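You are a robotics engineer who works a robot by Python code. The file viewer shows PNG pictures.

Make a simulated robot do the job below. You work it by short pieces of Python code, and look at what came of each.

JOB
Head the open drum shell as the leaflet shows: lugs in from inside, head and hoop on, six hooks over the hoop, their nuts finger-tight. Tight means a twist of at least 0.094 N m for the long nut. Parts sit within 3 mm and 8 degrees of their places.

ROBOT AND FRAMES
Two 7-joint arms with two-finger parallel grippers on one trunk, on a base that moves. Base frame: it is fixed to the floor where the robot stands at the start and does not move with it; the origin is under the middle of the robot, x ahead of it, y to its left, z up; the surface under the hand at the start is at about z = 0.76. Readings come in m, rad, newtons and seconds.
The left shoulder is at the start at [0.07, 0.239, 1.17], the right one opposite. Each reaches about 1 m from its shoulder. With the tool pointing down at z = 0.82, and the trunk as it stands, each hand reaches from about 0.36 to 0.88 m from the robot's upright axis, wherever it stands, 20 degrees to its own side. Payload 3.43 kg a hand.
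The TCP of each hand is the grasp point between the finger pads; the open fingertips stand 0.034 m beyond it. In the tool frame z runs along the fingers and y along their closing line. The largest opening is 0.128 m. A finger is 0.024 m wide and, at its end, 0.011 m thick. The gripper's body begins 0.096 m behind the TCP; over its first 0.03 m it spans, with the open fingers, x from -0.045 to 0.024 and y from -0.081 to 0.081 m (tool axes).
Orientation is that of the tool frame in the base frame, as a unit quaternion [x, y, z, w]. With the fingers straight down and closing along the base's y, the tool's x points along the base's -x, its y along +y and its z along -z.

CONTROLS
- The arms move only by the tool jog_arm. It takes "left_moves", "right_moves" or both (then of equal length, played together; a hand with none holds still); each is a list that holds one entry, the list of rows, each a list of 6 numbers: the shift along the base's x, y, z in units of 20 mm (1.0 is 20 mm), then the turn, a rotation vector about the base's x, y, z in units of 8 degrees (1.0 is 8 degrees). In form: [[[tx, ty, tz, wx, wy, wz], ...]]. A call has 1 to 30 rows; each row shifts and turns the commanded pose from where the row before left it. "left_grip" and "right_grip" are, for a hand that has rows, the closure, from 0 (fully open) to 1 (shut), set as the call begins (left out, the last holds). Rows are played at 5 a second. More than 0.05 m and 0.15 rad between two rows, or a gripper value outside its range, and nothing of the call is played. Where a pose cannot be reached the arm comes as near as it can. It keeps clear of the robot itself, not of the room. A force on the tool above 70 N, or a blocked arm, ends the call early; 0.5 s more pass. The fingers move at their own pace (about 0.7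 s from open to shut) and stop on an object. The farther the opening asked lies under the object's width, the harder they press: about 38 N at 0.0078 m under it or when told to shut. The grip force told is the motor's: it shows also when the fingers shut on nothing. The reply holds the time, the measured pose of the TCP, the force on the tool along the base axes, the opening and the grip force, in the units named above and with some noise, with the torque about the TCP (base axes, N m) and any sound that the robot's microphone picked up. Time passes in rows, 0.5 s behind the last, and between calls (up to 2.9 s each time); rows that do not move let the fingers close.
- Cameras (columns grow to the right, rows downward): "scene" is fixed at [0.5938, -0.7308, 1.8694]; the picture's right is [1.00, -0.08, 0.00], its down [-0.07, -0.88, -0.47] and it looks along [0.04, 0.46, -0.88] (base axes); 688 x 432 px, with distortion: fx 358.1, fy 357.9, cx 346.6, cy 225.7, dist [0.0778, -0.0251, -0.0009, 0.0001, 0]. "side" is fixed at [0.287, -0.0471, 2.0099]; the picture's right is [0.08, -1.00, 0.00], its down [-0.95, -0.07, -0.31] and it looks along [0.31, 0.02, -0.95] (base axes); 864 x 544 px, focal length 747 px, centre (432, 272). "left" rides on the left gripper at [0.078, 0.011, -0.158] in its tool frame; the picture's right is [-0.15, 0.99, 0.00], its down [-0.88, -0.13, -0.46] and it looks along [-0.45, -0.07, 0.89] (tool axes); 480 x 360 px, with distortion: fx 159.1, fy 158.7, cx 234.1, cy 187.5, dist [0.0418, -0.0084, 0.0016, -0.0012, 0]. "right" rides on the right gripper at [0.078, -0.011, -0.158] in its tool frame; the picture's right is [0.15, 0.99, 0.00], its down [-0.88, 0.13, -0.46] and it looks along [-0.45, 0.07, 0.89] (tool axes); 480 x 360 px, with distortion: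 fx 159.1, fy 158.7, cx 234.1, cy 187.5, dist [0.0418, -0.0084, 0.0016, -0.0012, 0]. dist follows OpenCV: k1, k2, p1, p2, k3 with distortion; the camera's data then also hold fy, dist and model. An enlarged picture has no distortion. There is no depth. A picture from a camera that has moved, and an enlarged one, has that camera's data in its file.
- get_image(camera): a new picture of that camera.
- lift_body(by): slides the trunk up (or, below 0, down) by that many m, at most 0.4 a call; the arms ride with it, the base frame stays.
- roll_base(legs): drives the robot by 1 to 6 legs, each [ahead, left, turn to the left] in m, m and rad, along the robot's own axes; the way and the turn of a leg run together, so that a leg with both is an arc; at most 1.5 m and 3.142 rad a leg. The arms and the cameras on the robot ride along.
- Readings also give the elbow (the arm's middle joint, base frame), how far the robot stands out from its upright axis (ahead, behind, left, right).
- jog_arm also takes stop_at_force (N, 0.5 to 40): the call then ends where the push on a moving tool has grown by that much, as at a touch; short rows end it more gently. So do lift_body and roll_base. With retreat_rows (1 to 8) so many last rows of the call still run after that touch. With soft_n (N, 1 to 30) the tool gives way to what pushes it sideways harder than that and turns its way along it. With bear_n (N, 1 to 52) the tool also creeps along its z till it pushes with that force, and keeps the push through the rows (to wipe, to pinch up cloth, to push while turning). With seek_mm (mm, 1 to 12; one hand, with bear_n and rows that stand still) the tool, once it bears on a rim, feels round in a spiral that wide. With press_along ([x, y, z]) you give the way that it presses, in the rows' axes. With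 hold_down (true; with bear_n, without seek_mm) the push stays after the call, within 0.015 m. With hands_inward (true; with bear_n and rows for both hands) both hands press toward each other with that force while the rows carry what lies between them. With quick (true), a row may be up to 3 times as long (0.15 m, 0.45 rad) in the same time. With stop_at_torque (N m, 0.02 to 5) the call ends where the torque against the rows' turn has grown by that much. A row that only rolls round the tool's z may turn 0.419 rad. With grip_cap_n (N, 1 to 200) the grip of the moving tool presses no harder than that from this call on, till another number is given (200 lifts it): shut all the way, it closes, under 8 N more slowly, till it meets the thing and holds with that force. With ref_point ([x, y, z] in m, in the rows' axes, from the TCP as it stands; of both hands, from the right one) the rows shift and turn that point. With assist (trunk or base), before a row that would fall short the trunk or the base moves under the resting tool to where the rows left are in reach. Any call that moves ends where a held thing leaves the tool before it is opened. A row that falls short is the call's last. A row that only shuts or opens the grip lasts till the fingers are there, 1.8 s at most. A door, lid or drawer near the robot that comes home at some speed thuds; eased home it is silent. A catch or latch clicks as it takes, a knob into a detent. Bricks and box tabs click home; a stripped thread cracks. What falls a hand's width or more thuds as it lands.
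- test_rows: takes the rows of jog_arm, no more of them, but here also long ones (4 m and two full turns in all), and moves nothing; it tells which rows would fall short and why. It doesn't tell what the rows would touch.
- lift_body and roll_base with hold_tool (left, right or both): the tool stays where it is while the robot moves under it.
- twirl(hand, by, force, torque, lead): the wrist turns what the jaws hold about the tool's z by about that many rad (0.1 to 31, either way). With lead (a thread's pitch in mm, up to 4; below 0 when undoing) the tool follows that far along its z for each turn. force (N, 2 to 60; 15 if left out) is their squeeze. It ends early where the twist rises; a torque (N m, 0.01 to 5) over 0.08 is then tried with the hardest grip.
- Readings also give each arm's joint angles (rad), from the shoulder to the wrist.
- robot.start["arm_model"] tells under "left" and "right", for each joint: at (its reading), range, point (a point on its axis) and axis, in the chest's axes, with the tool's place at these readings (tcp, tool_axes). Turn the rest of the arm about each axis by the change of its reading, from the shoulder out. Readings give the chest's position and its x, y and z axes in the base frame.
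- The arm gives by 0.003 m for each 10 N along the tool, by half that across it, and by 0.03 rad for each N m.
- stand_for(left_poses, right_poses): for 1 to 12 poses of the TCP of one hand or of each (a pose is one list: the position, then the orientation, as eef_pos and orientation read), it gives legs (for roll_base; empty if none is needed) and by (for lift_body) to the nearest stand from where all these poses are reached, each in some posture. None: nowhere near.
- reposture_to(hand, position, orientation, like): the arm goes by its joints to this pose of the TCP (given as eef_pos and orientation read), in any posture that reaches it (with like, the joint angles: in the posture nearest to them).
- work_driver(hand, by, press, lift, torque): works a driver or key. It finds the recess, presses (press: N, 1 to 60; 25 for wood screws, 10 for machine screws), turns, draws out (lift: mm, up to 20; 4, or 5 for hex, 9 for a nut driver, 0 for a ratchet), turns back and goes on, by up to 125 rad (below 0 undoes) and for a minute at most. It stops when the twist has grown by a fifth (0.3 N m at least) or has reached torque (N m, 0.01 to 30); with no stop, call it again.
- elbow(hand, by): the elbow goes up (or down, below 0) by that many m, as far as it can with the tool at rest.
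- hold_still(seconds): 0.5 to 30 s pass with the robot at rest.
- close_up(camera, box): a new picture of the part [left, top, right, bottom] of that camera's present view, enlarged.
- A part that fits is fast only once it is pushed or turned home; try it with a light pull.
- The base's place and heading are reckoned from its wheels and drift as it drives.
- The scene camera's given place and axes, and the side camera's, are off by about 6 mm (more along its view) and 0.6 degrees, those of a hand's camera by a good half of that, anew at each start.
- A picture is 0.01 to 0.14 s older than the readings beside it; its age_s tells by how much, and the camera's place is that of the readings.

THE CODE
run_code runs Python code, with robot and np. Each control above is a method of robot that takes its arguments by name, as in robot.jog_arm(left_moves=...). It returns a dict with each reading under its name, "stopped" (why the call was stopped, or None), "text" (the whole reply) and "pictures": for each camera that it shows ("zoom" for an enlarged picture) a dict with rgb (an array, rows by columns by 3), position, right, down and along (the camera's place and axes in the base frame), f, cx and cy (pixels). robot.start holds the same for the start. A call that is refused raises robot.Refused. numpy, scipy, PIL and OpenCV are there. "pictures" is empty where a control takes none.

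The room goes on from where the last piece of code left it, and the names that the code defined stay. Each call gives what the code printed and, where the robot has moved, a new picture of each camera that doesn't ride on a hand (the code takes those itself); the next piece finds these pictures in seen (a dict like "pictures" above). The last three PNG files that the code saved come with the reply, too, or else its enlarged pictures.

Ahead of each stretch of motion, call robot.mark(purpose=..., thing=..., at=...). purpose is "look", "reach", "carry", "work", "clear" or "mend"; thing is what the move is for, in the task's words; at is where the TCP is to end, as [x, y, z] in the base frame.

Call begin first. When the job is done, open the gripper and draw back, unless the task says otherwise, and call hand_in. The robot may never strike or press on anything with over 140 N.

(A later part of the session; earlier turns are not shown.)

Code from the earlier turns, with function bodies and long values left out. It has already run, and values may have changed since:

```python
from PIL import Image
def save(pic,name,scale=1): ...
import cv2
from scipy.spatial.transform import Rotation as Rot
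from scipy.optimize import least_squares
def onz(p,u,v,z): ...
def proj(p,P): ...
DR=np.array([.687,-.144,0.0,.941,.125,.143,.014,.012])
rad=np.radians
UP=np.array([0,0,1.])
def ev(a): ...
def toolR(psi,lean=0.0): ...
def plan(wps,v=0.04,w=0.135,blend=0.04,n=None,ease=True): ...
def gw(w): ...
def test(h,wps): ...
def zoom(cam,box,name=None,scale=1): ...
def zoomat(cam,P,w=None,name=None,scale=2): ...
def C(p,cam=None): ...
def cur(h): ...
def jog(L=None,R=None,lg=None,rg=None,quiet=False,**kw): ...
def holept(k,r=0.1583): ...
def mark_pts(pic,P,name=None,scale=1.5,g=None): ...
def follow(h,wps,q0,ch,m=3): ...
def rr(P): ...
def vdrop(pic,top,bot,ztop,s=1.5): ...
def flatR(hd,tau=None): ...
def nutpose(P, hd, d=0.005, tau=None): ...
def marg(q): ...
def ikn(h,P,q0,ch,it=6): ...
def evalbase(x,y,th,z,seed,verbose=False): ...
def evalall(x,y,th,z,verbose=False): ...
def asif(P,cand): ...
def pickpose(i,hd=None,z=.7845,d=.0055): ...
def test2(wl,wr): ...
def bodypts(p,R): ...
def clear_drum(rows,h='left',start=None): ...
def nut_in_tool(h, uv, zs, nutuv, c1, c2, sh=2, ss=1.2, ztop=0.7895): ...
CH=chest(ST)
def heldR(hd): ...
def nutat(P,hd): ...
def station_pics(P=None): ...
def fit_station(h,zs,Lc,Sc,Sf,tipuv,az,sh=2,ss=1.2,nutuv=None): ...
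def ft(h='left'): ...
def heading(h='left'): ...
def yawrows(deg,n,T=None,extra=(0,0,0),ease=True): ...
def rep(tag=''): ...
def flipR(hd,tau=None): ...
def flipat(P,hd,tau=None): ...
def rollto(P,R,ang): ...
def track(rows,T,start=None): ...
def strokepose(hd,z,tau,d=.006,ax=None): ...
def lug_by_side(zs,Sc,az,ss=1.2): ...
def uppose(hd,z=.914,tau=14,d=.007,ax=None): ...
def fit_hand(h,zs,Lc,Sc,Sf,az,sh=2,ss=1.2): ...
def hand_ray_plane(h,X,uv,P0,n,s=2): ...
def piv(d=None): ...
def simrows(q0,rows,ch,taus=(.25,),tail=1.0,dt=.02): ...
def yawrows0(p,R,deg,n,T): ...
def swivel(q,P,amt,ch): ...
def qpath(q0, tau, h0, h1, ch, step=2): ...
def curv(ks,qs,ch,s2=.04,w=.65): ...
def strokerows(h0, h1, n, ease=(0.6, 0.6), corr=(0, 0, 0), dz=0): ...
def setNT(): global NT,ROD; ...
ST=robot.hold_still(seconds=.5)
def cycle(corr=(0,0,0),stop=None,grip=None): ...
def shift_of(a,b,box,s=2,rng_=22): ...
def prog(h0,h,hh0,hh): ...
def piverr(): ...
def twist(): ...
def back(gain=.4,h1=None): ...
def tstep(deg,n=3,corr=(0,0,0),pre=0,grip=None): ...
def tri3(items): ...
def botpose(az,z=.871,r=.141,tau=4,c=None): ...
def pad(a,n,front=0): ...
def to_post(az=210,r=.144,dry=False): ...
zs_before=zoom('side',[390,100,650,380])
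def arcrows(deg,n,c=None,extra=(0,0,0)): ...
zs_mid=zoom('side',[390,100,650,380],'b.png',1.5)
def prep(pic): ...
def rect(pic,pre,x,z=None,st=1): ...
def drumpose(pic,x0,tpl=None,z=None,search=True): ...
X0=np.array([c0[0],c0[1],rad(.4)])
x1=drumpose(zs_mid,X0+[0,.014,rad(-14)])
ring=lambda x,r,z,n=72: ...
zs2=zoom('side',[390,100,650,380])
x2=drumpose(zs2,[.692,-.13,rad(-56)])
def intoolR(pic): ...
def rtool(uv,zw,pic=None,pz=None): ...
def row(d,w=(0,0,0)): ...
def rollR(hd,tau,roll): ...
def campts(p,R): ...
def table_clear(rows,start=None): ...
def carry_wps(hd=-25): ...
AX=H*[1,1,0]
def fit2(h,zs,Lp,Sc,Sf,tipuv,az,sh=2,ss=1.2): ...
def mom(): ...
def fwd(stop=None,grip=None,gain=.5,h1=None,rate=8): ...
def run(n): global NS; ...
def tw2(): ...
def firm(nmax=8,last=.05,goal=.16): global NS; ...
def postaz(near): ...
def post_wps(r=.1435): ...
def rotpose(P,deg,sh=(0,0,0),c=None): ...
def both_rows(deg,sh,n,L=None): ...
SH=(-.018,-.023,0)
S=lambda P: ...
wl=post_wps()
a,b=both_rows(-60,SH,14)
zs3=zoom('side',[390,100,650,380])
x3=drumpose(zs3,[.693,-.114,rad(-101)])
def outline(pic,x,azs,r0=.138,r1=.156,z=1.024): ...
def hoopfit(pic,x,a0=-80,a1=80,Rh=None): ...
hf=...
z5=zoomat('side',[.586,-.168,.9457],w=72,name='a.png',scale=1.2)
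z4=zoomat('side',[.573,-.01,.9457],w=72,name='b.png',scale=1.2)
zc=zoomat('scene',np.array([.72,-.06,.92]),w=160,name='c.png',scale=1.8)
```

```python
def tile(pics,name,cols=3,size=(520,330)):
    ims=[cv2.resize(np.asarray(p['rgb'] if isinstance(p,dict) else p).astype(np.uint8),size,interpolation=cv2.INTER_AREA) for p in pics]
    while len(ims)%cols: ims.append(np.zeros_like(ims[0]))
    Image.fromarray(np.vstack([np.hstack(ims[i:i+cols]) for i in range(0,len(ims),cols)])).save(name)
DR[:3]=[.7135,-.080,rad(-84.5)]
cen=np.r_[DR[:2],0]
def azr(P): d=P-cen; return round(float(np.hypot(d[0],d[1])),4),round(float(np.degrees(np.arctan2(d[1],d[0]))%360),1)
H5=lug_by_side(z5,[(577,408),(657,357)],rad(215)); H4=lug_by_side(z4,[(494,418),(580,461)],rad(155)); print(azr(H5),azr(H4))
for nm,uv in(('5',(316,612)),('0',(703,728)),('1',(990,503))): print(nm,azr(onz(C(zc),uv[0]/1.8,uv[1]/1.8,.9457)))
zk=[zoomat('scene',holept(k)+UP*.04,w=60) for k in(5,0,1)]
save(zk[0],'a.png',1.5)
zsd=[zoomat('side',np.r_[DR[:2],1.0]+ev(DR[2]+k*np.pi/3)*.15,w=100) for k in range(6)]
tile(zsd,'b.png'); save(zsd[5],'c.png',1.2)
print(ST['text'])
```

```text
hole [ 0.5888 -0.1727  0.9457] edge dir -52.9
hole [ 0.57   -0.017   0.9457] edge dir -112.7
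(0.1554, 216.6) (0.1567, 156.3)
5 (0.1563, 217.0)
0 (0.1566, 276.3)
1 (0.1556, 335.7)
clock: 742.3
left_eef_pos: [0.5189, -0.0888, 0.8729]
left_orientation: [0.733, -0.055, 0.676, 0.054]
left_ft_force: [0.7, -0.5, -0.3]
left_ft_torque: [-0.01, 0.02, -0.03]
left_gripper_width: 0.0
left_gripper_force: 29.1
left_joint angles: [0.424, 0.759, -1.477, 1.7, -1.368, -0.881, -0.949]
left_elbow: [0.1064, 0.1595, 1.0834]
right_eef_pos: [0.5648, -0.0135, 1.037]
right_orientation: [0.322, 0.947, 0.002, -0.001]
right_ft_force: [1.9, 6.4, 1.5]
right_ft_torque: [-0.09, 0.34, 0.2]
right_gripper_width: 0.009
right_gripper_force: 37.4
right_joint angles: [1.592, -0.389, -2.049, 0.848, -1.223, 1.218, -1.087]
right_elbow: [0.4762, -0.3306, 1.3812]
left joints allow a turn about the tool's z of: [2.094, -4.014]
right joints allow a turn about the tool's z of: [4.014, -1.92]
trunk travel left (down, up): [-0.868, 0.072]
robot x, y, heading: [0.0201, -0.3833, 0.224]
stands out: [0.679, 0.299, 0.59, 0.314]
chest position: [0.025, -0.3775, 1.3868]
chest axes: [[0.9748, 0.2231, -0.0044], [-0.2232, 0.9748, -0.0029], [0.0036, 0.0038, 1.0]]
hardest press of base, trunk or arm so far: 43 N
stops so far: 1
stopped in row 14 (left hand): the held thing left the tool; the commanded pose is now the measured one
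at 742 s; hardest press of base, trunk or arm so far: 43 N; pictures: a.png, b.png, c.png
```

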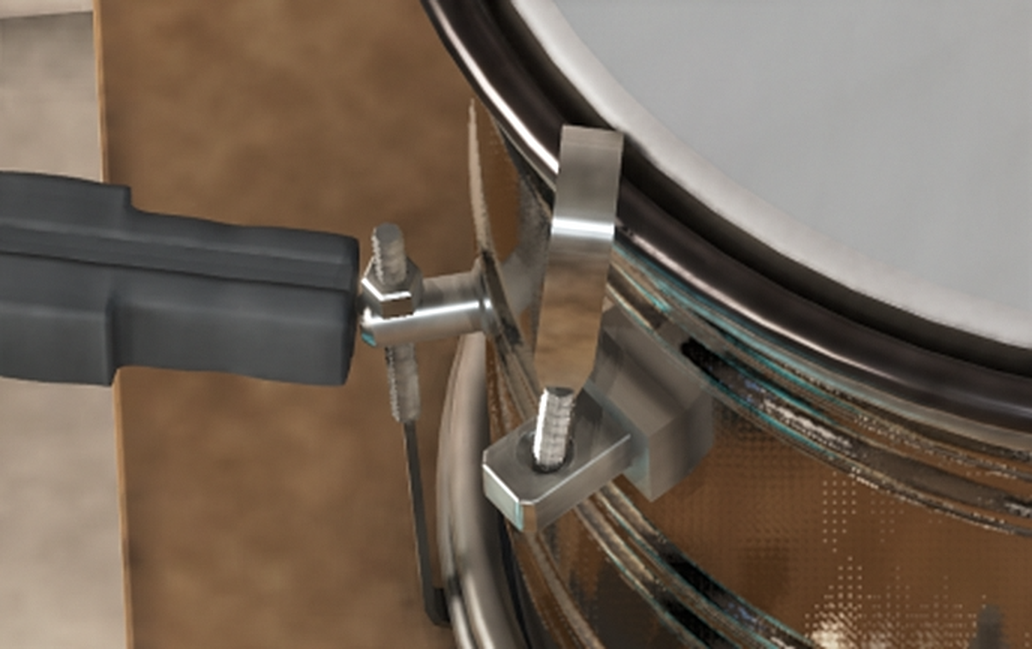

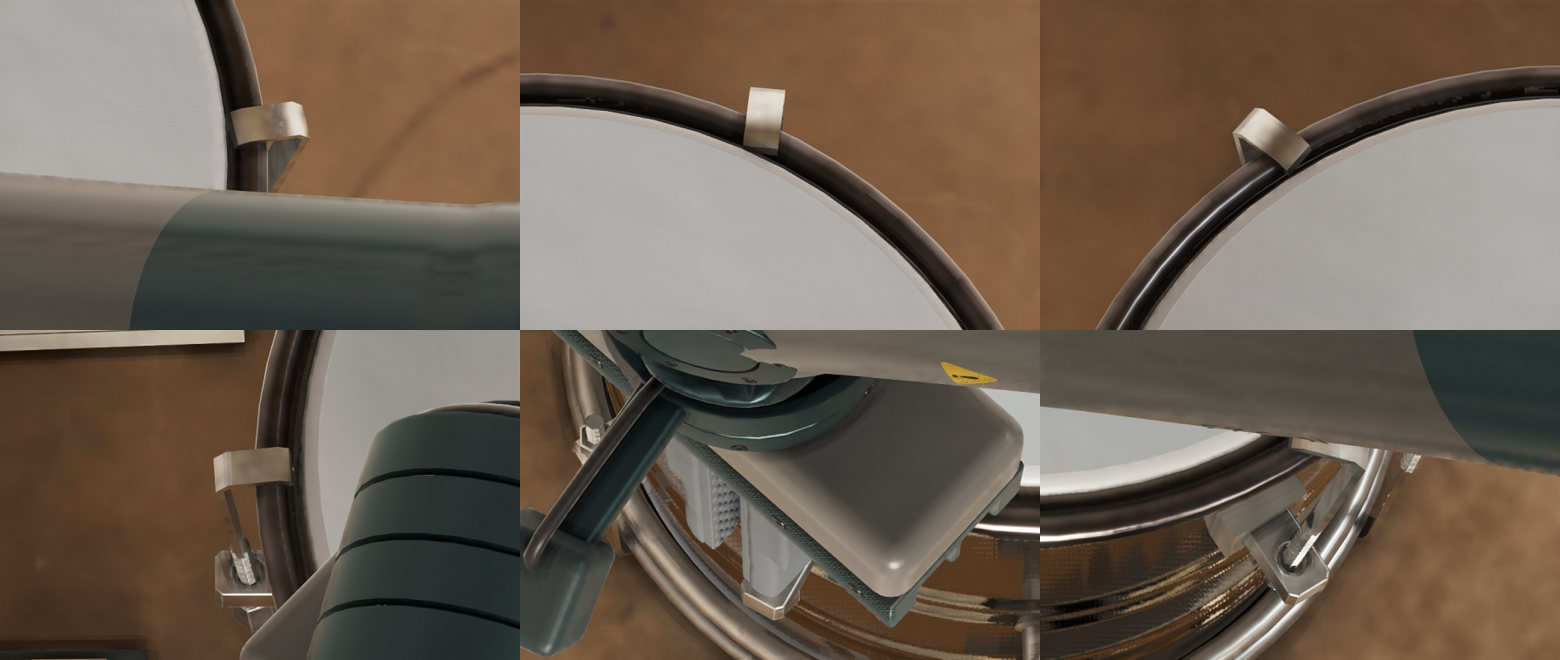

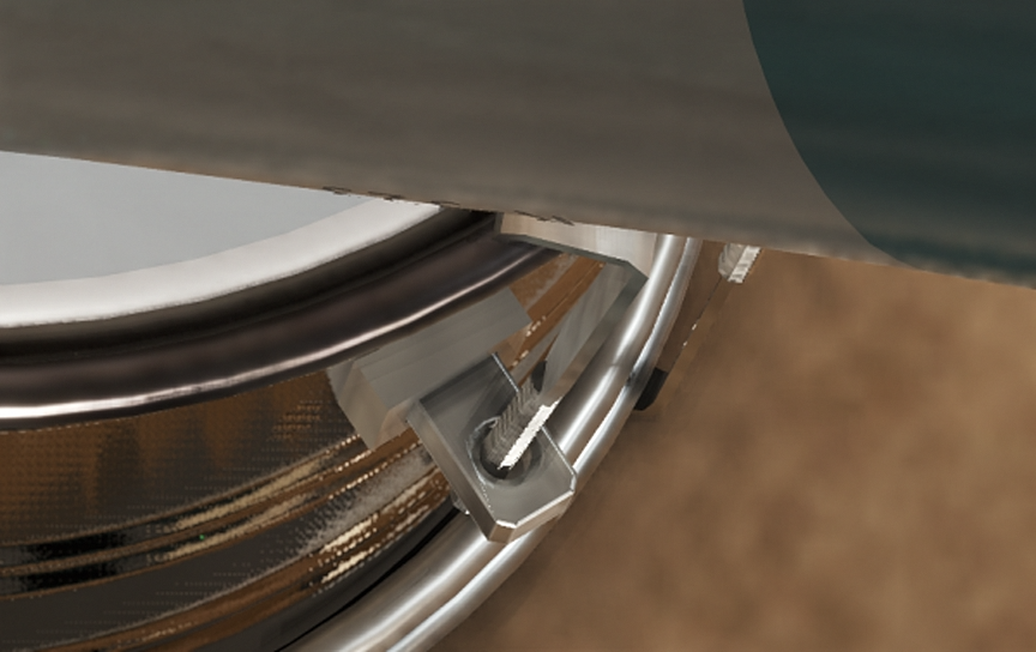

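```python
DR[:3]=[.7145,-.0795,rad(-83.6)]; cen=np.r_[DR[:2],0]
tipc=[onz(C(zk[0]),u/1.5,v/1.5,1.027) for u,v in((563,127),(623,131))]; bc=[onz(C(zk[0]),u/1.5,v/1.5,1.024) for u,v in((553,228),(615,232))]
print('scene tip',np.mean(tipc,0).round(4),'bend',np.mean(bc,0).round(4))
print('tri tip',tri3([(zk[0],563/1.5,127/1.5),(zsd[5],498/1.2,232/1.2)]),'bend',tri3([(zk[0],553/1.5,228/1.5),(zsd[5],645/1.2,283/1.2)]))
def ryaw(): R=cur('right')[1]; return np.degrees(np.arctan2(-R[1,0],-R[0,0]))
def rrows(deg,n,T=(-.006,0,0),extra=(0,0,0)):
    p,R=cur('right'); v=-(R@np.array(T)); rows=[]
    for i in range(n):
        Q=Rot.from_rotvec(UP*rad(deg)/n).as_matrix(); rows.append(np.r_[(Q@v-v+np.array(extra)/n)/.02,0,0,deg/n/8]); v=Q@v
    return np.array(rows)
p,R=cur('left'); az=postaz(126)
wl=[(p-R[:,2]*.022,R),botpose(156,r=.2),botpose(az,r=.19),botpose(az,r=.1425)]
print(test('left',wl+[botpose(108)]))
w,o=follow('left',wl+[botpose(108)],np.array(ST['left_joint angles']),CH,m=8)
for qq,e,el in o: print(qq.round(2),round(e,4),el.round(3))
a=plan([(p,R)]+wl,v=.025,blend=.015); b=pad(rrows(15,5,extra=(0,.001,0)),len(a))
robot.mark(purpose='mend',thing='hook',at=cur('right')[0].tolist())
jog(a,b,gw(.03)); print(ryaw(),ST.get('right_mean force'))
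zl=zoom('left',[190,140,290,215],'a.png',2)
zr=zoom('right',[170,130,310,235],'b.png',2)
zz=zoomat('scene',holept(4)+UP*.05,w=60,name='c.png',scale=1.5)
```

```text
scene tip [ 0.5996 -0.1616  1.027 ] bend [ 0.597  -0.1791  1.024 ]
tri tip (array([ 0.5953, -0.1609,  1.0276]), [0.7, 0.7]) bend (array([ 0.5914, -0.1803,  1.0266]), [0.7, 0.7])
left hand would fall short: row 5 (row 5: the arm is stretched; short by 0.053 m and 0.297 rad; the last pose is in reach with the trunk moved by -0.2 m; with assist the robot looks for a place from which the rows are in reach)
[ 0.4   0.79 -1.49  1.73 -1.39 -0.9  -0.94] 0.0 [0.097 0.173 1.089]
[ 0.59  0.95 -1.64  1.5  -1.91 -0.8  -0.25] 0.0 [0.108 0.224 1.155]
[ 0.82  0.51 -1.98  0.21 -2.52 -1.56  0.79] 0.0024 [0.264 0.1   1.106]
[ 0.82  0.42 -1.98  0.11 -2.52 -1.55  0.82] 0.0012 [0.282 0.076 1.102]
[ 0.93  0.41 -2.25  0.11 -2.5  -1.72  0.85] 0.0882 [0.305 0.11  1.154]
left [0.6116 0.0599 0.8707] F [0.7, -0.2, -0.6] T [0.01, -0.01, 0.0] w 0.0298 0.0 q [ 0.86  0.52 -1.96  0.37 -2.54 -1.42  0.73]
right [ 0.5612 -0.0186  1.0363] F [-3.1, -4.5, 0.1] T [0.09, -0.01, -0.1] w 0.0091 37.9 q [ 1.59 -0.38 -2.03  0.88 -1.25  1.22 -1.33]
t 745.9 stop None ["left joints allow a turn about the tool's z of: [3.84, -2.269]", "right joints allow a turn about the tool's z of: [4.363, -1.571]", 'hardest press of base, trunk or arm so far: 43 N', 'stops so far: 1']
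-22.580123690438622 None
at 746 s; hardest press of base, trunk or arm so far: 43 N; pictures: scene, side, a.png, b.png, c.png
```

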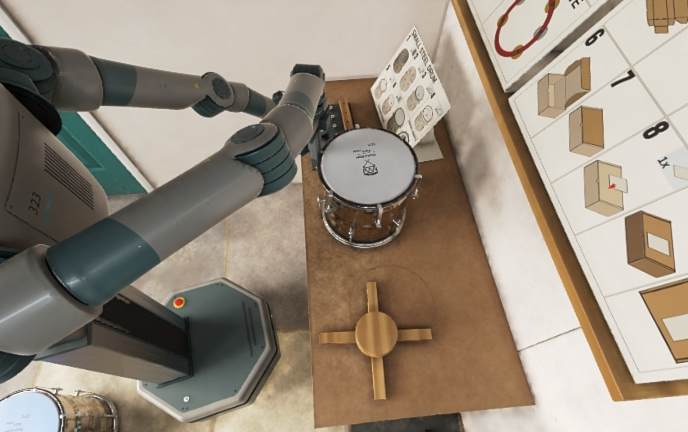

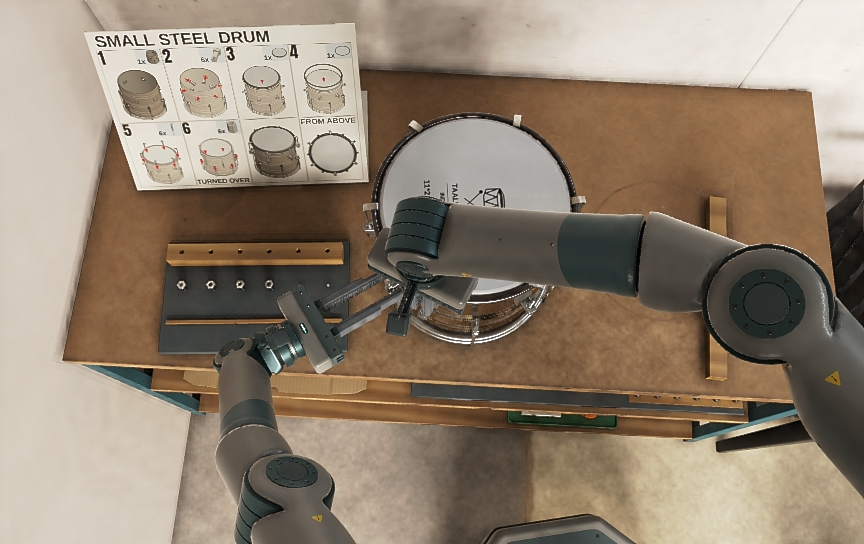

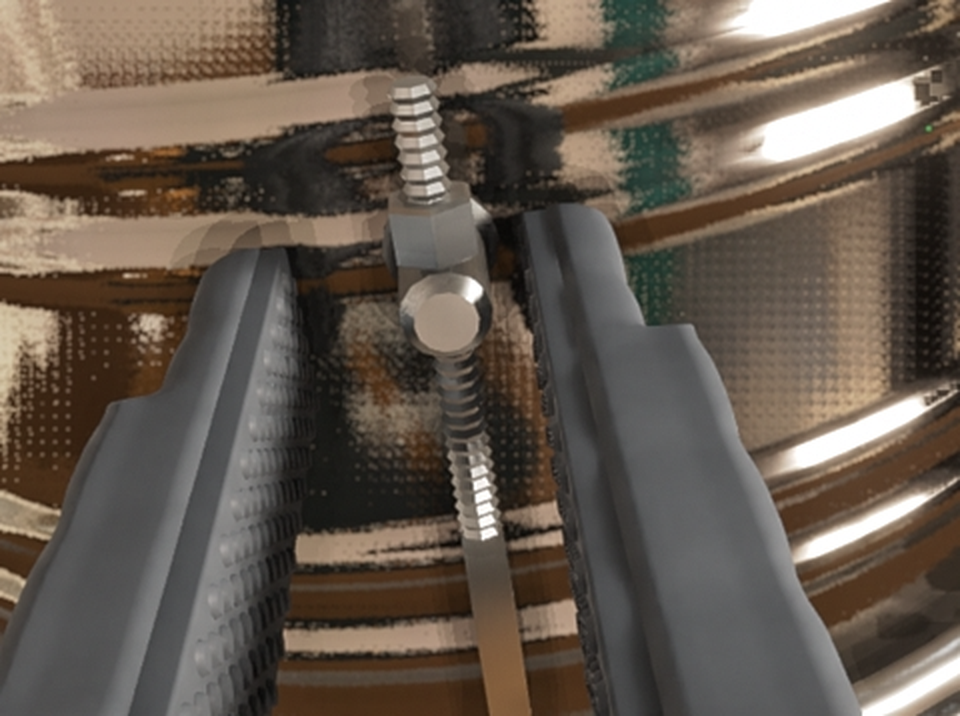

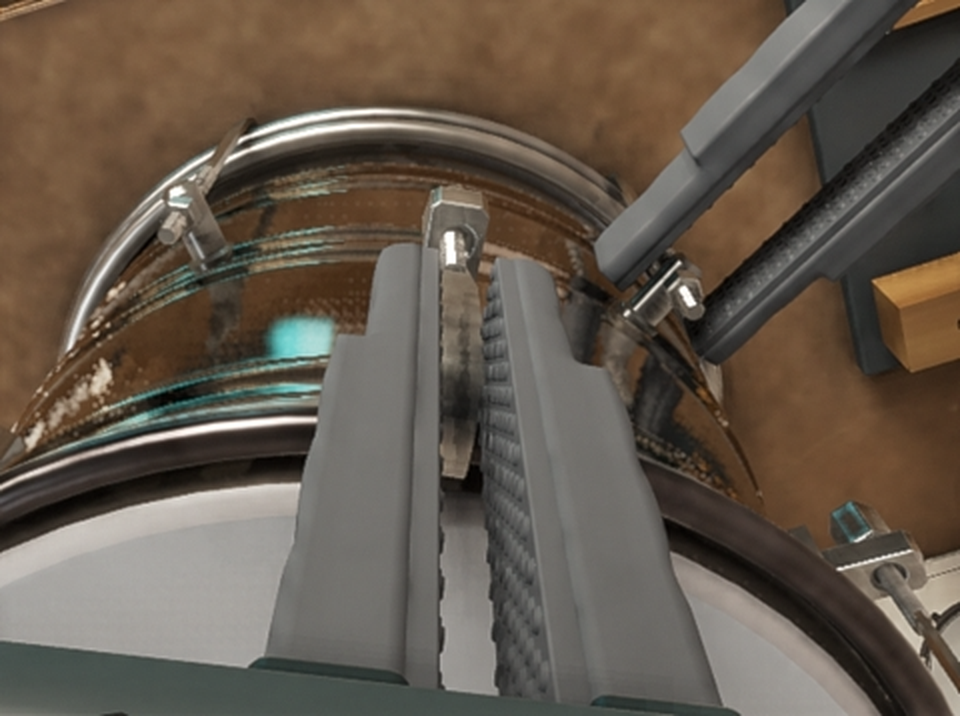

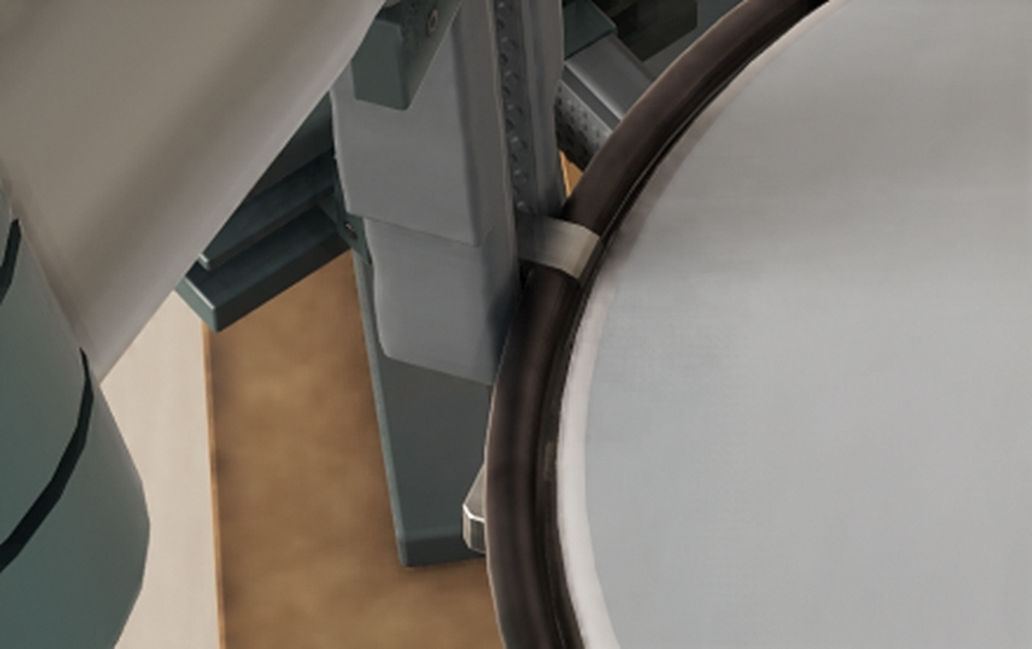

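```python
ROFF=np.array([-.003,.003,0])
def holdpose(az,r=.1655,z=1.0375,t=0,c=None):
    c=DR if c is None else c; o=ev(rad(az)); return np.r_[c[:2],z]+o*r+np.cross(UP,o)*t+ROFF,toolR(rad(az-180))
pr,Rr=cur('right'); Hv=holdpose(216.6,r=.163,z=1.068,t=.003)
wr=[(pr+UP*.04,Rr),holdpose(186,r=.17,z=1.082),(Hv[0]+UP*.01,Hv[1]),Hv]
b=plan([(pr,Rr)]+wr,v=.025,blend=.012); b=pad(b,len(b)+1,1)
p,R=cur('left'); a=pad(np.array([row(R[:,1]*.003)]),len(b),0)
print(robot.test_rows(right_moves=[b.tolist()])['text'][:200])
robot.mark(purpose='mend',thing='hook',at=Hv[0].tolist())
jog(a,b,None,gw(.042))
zr=zoom('right',[190,140,290,215],'a.png',2)
zz=zoomat('scene',holept(4)+UP*.05,w=60,name='c.png',scale=1.5)
zs4=zoomat('side',holept(4)+UP*.04,w=100,name='b.png',scale=1.2)
```

```text
every row is in reach
left [0.6099 0.0568 0.8724] F [1.0, -0.4, 0.3] T [-0.01, -0.01, -0.02] w 0.0298 0.2 q [ 0.88  0.55 -1.98  0.45 -2.52 -1.39  0.7 ]
right [ 0.5829 -0.1766  1.0674] F [-0.1, -0.1, -0.2] T [-0.01, 0.05, 0.02] w 0.0424 0.1 q [ 1.7   0.04 -1.98  1.48 -1.4   1.18 -2.18]
t 749.9 stop None ["left joints allow a turn about the tool's z of: [3.665, -2.269]", "right joints allow a turn about the tool's z of: [5.411, -0.698]", 'hardest press of base, trunk or arm so far: 43 N', 'stops so far: 1']
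at 750 s; hardest press of base, trunk or arm so far: 43 N; pictures: scene, side, a.png, c.png, b.png
```

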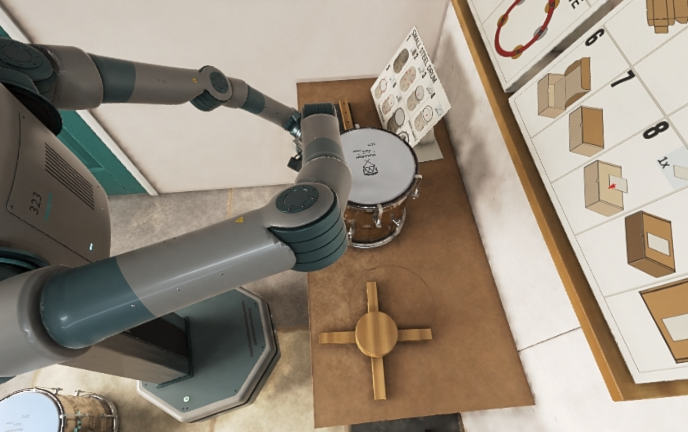

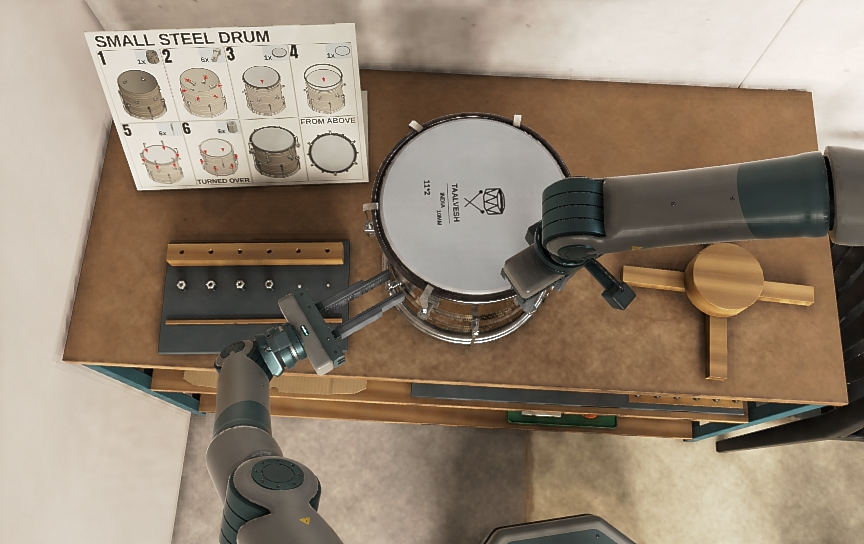

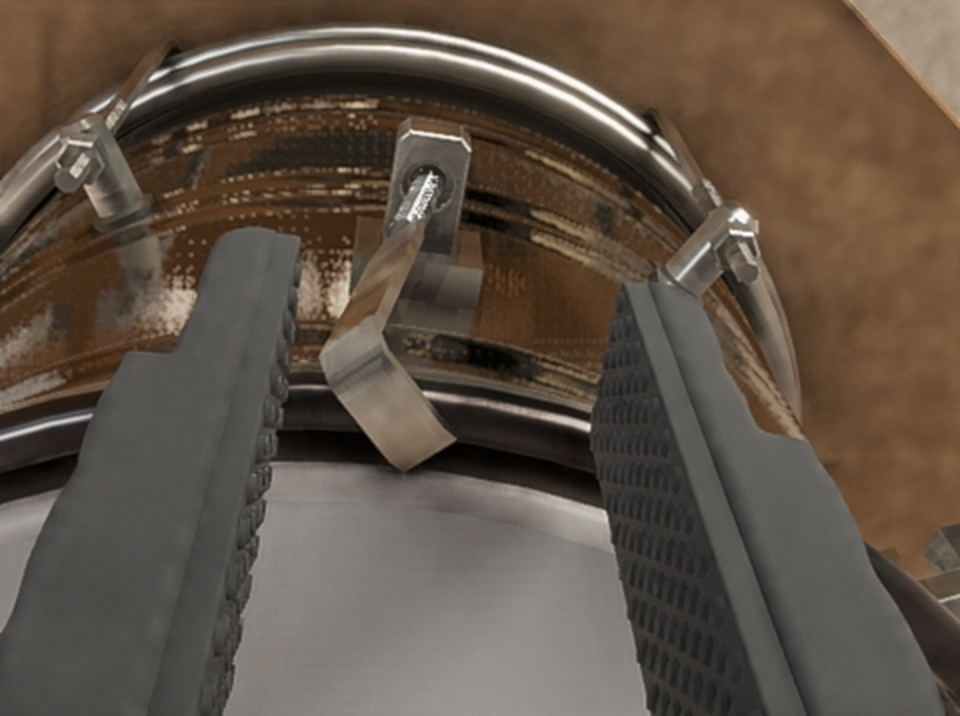

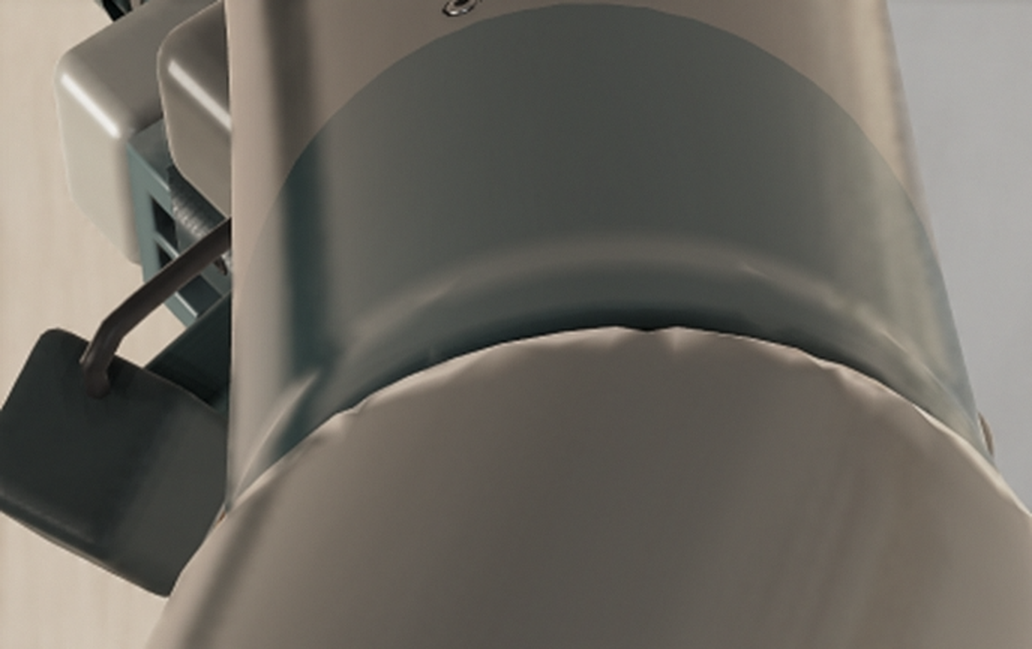

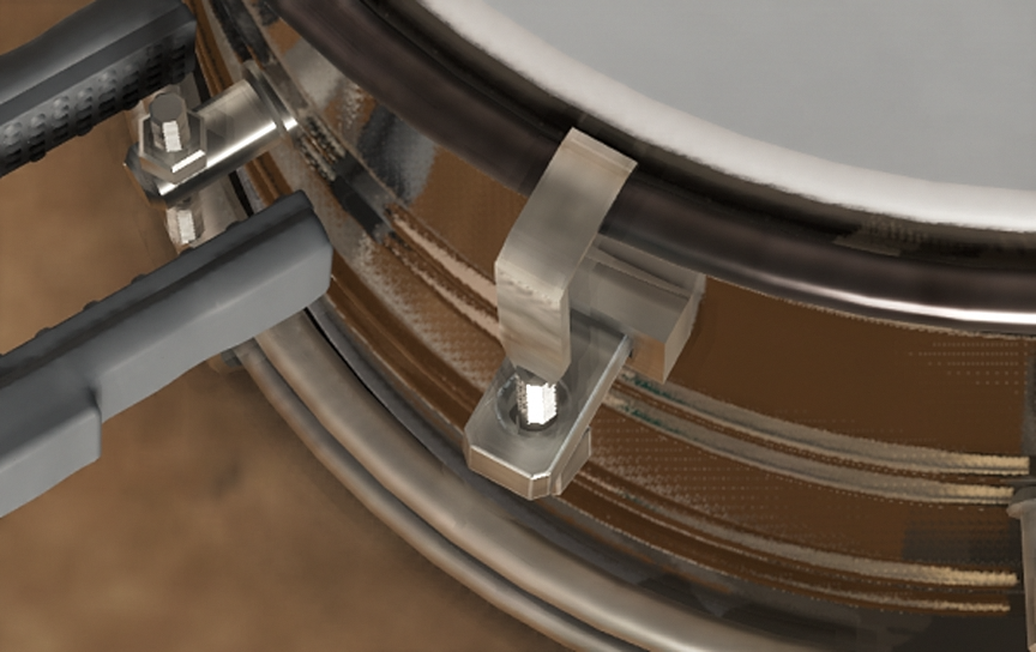

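```python
def rt(uv,z,pic=None):
    T=rtool((uv[0]-11,uv[1]-2),z,pic); return (T*1000).round(1)
for nm,uv,z in(('hole',(428,188),.9457),('bendL',(322,358),1.024),('bendR',(378,330),1.024),('tipL',(403,471),1.027),('tipR',(456,440),1.027),('hoop',(300,385),1.020),('hoop',(560,392),1.020),('hooptop',(300,415),1.0265)): print(nm,rt(uv,z))
print(np.degrees(Rot.from_matrix(cur('right')[1]@Hv[1].T).as_rotvec()))
```

```text
hole [ -6.   -2.2 121.7]
bendL [ -9.4 -17.2  43.4]
bendR [-4.  -9.8 43.4]
tipL [-24.4  -3.4  40.4]
tipR [-18.3   3.6  40.4]
hoop [-15.9 -20.   47.4]
hoop [-11.6  18.3  47.4]
hooptop [-17.7 -19.3  40.9]
[0.0728 0.1448 0.0333]
at 750 s; hardest press of base, trunk or arm so far: 43 N; pictures: none, as the robot has not moved
```

```python
pr,Rr=cur('right'); d=Rr@[0,-.002,0]-UP*.030
robot.mark(purpose='mend',thing='hook',at=(pr+d).tolist())
jog(R=[row(d*[.6,.6,.25]),row(d*[.4,.4,.35]),row(d*[0,0,.28]),row(d*[0,0,.12])])
zr0=zoom('right',[190,140,290,215],'a.png',2)
if np.linalg.norm(ST['right_ft_force'])<3:
    jog(R=np.zeros((1,6)),rg=1.0,grip_cap_n=7)
zr=zoom('right',[190,140,290,215],'b.png',2)
zs4=zoomat('side',holept(5),w=72,name='c.png',scale=1.2)
```

```text
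right [ 0.5856 -0.179   1.0391] F [0.3, -0.1, 0.1] T [0.01, 0.0, 0.0] w 0.0424 0.0 q [ 1.66  0.04 -2.01  1.46 -1.43  1.15 -2.18]
t 751.1 stop None ["right joints allow a turn about the tool's z of: [5.411, -0.698]", 'hardest press of base, trunk or arm so far: 43 N', 'stops so far: 1']
right [ 0.5856 -0.1788  1.0388] F [-1.2, -1.9, 1.5] T [-0.02, -0.01, -0.02] w 0.0097 5.9 q [ 1.66  0.04 -2.01  1.46 -1.43  1.15 -2.18]
t 753.7 stop None ["right joints allow a turn about the tool's z of: [5.411, -0.698]", 'hardest press of base, trunk or arm so far: 43 N', 'stops so far: 1']
at 754 s; hardest press of base, trunk or arm so far: 43 N; pictures: scene, side, a.png, b.png, c.png
```

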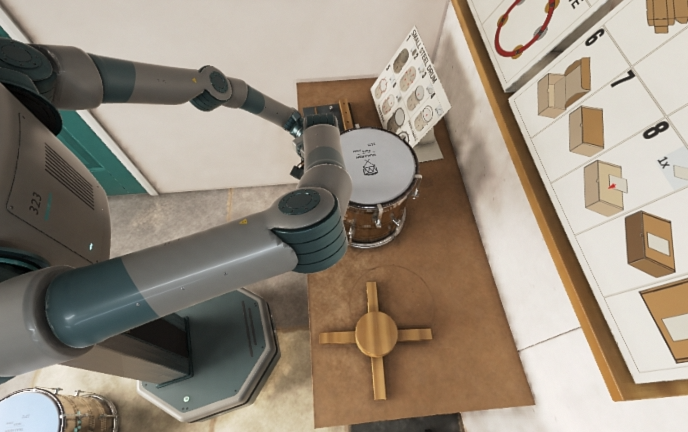

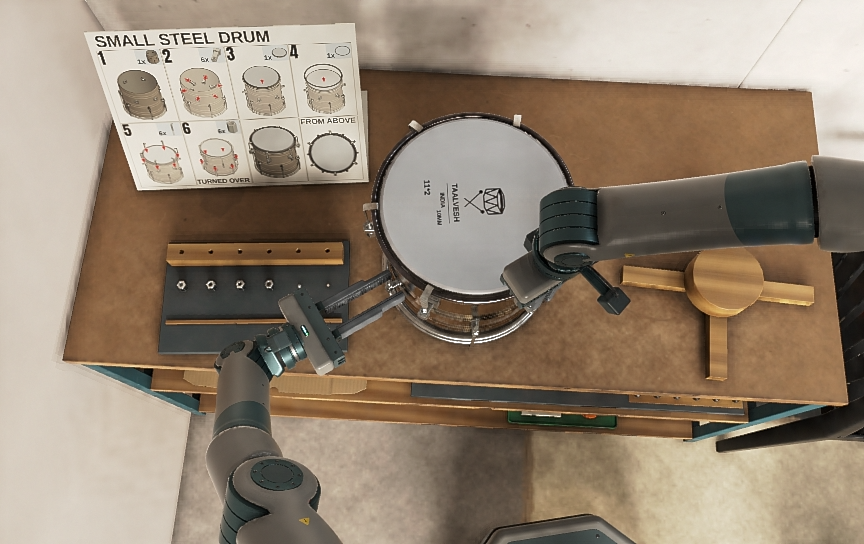

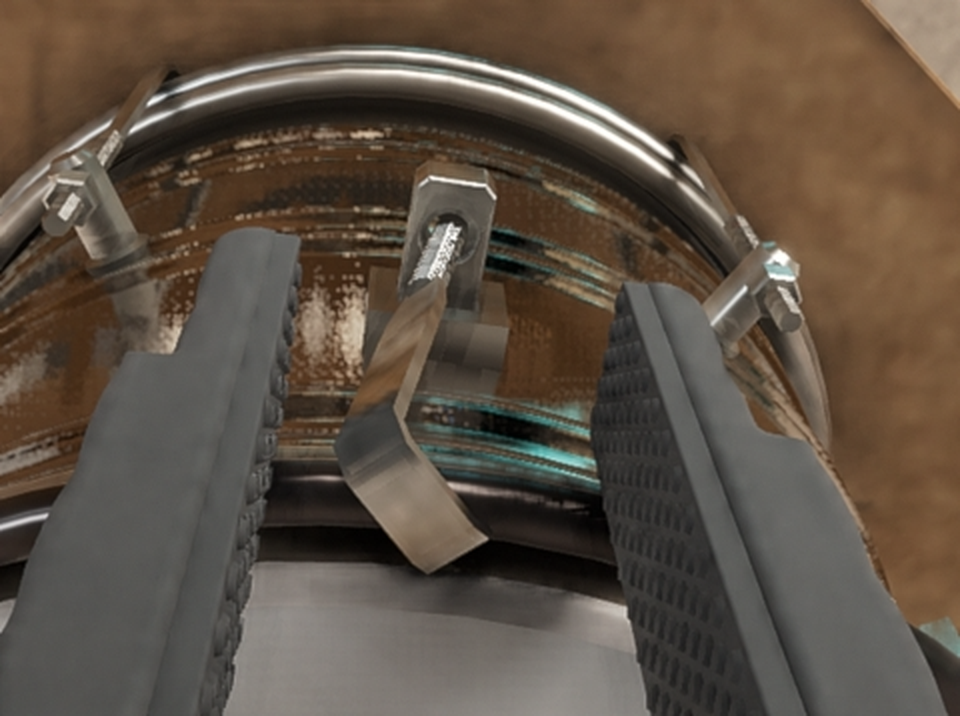

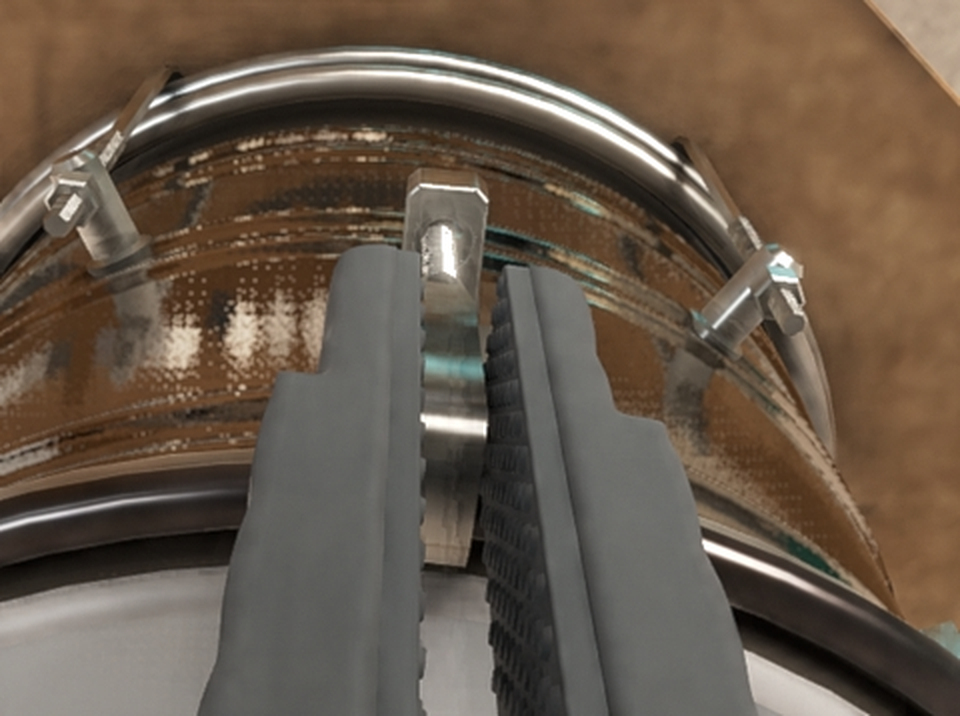

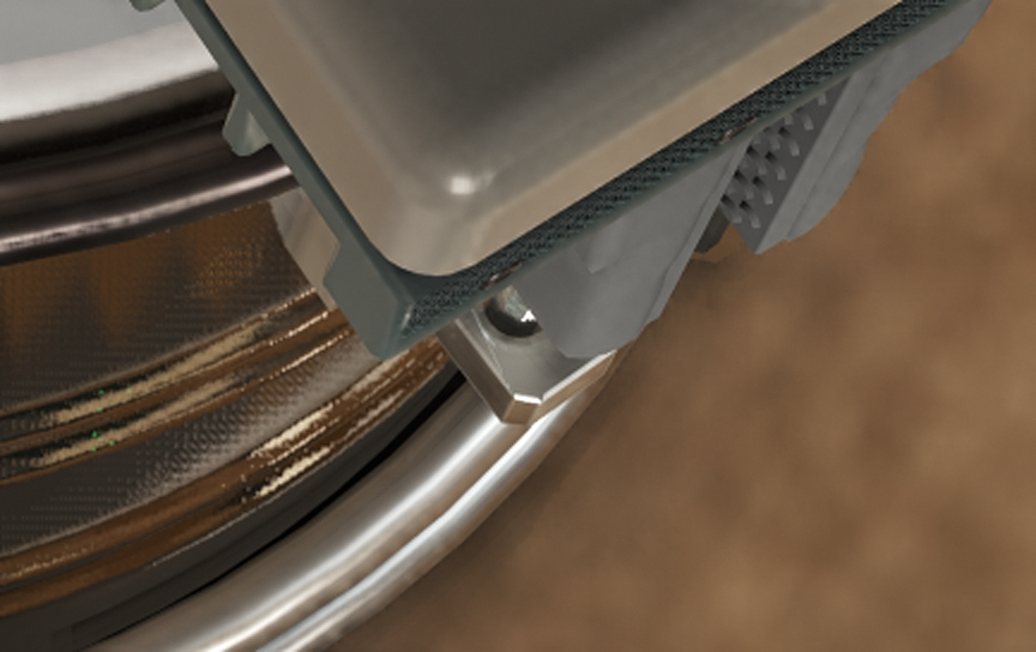

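```python
Pp=cen+ev(rad(126))*.15; sh=np.array([.006,-.008,0]); n=8
u=np.ones(n); u[0]=u[-1]=.5; u=np.r_[0,np.cumsum(u)/u.sum()]
def mrows(P,deg,c,sh,u,ydeg=None):
    ydeg=deg if ydeg is None else ydeg
    ps=np.array([rotpose(P,deg*s,np.array(sh)*s,c)[0] for s in u]); return np.c_[np.diff(ps,axis=0)/.02,np.zeros((len(u)-1,2)),np.diff(u)*ydeg/8]
pr,Rr=cur('right')
b=mrows((pr,Rr),-11.5,Pp,sh+Rr@[0,.001,0],u); a=mrows(cur('left'),-7,Pp,sh,u)
t=robot.test_rows(left_moves=[a.tolist()],right_moves=[b.tolist()])['text']; print(t[:300])
if t.startswith('every'):
    robot.mark(purpose='work',thing='drum shell',at=(pr+b[:,:3].sum(0)*.02).tolist())
    jog(pad(a,n+2,2),pad(b,n+2,2),gw(.008),1.0,grip_cap_n=200,stop_at_force=16)
zl=zoom('left',[190,140,290,215],'a.png',2)
zr=zoom('right',[190,140,290,215],'b.png',2)
zs3=zoom('side',[390,100,650,380],'c.png',1.5); hf=hoopfit(zs3,[.694,-.102,rad(-95)],-40,90); x3=drumpose(zs3,[.698,-.10,rad(-96)])
```

```text
every row is in reach
left [0.6095 0.0546 0.8725] F [0.2, 7.6, -5.4] T [0.11, 0.11, -0.19] w 0.0111 15.0 q [ 0.84  0.44 -1.9   0.18 -2.66 -1.54  0.81]
right [ 0.5526 -0.1759  1.0394] F [7.4, -3.7, 0.6] T [-0.46, -0.63, -0.12] w 0.0091 37.7 q [ 1.68  0.01 -2.03  1.56 -1.46  1.14 -1.85]
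t 757.0 stop None ["left joints allow a turn about the tool's z of: [0.0, -0.349]", "right joints allow a turn about the tool's z of: [5.236, -1.047]", 'hardest press of base, trunk or arm so far: 43 N', 'stops so far: 1']
hoop [ 0.6888 -0.1032  0.1554] 36 rms 0.00098
drum [ 0.7075 -0.0862] deg -88.83 corr 0.97
at 757 s; hardest press of base, trunk or arm so far: 43 N; pictures: scene, side, a.png, b.png, c.png
```

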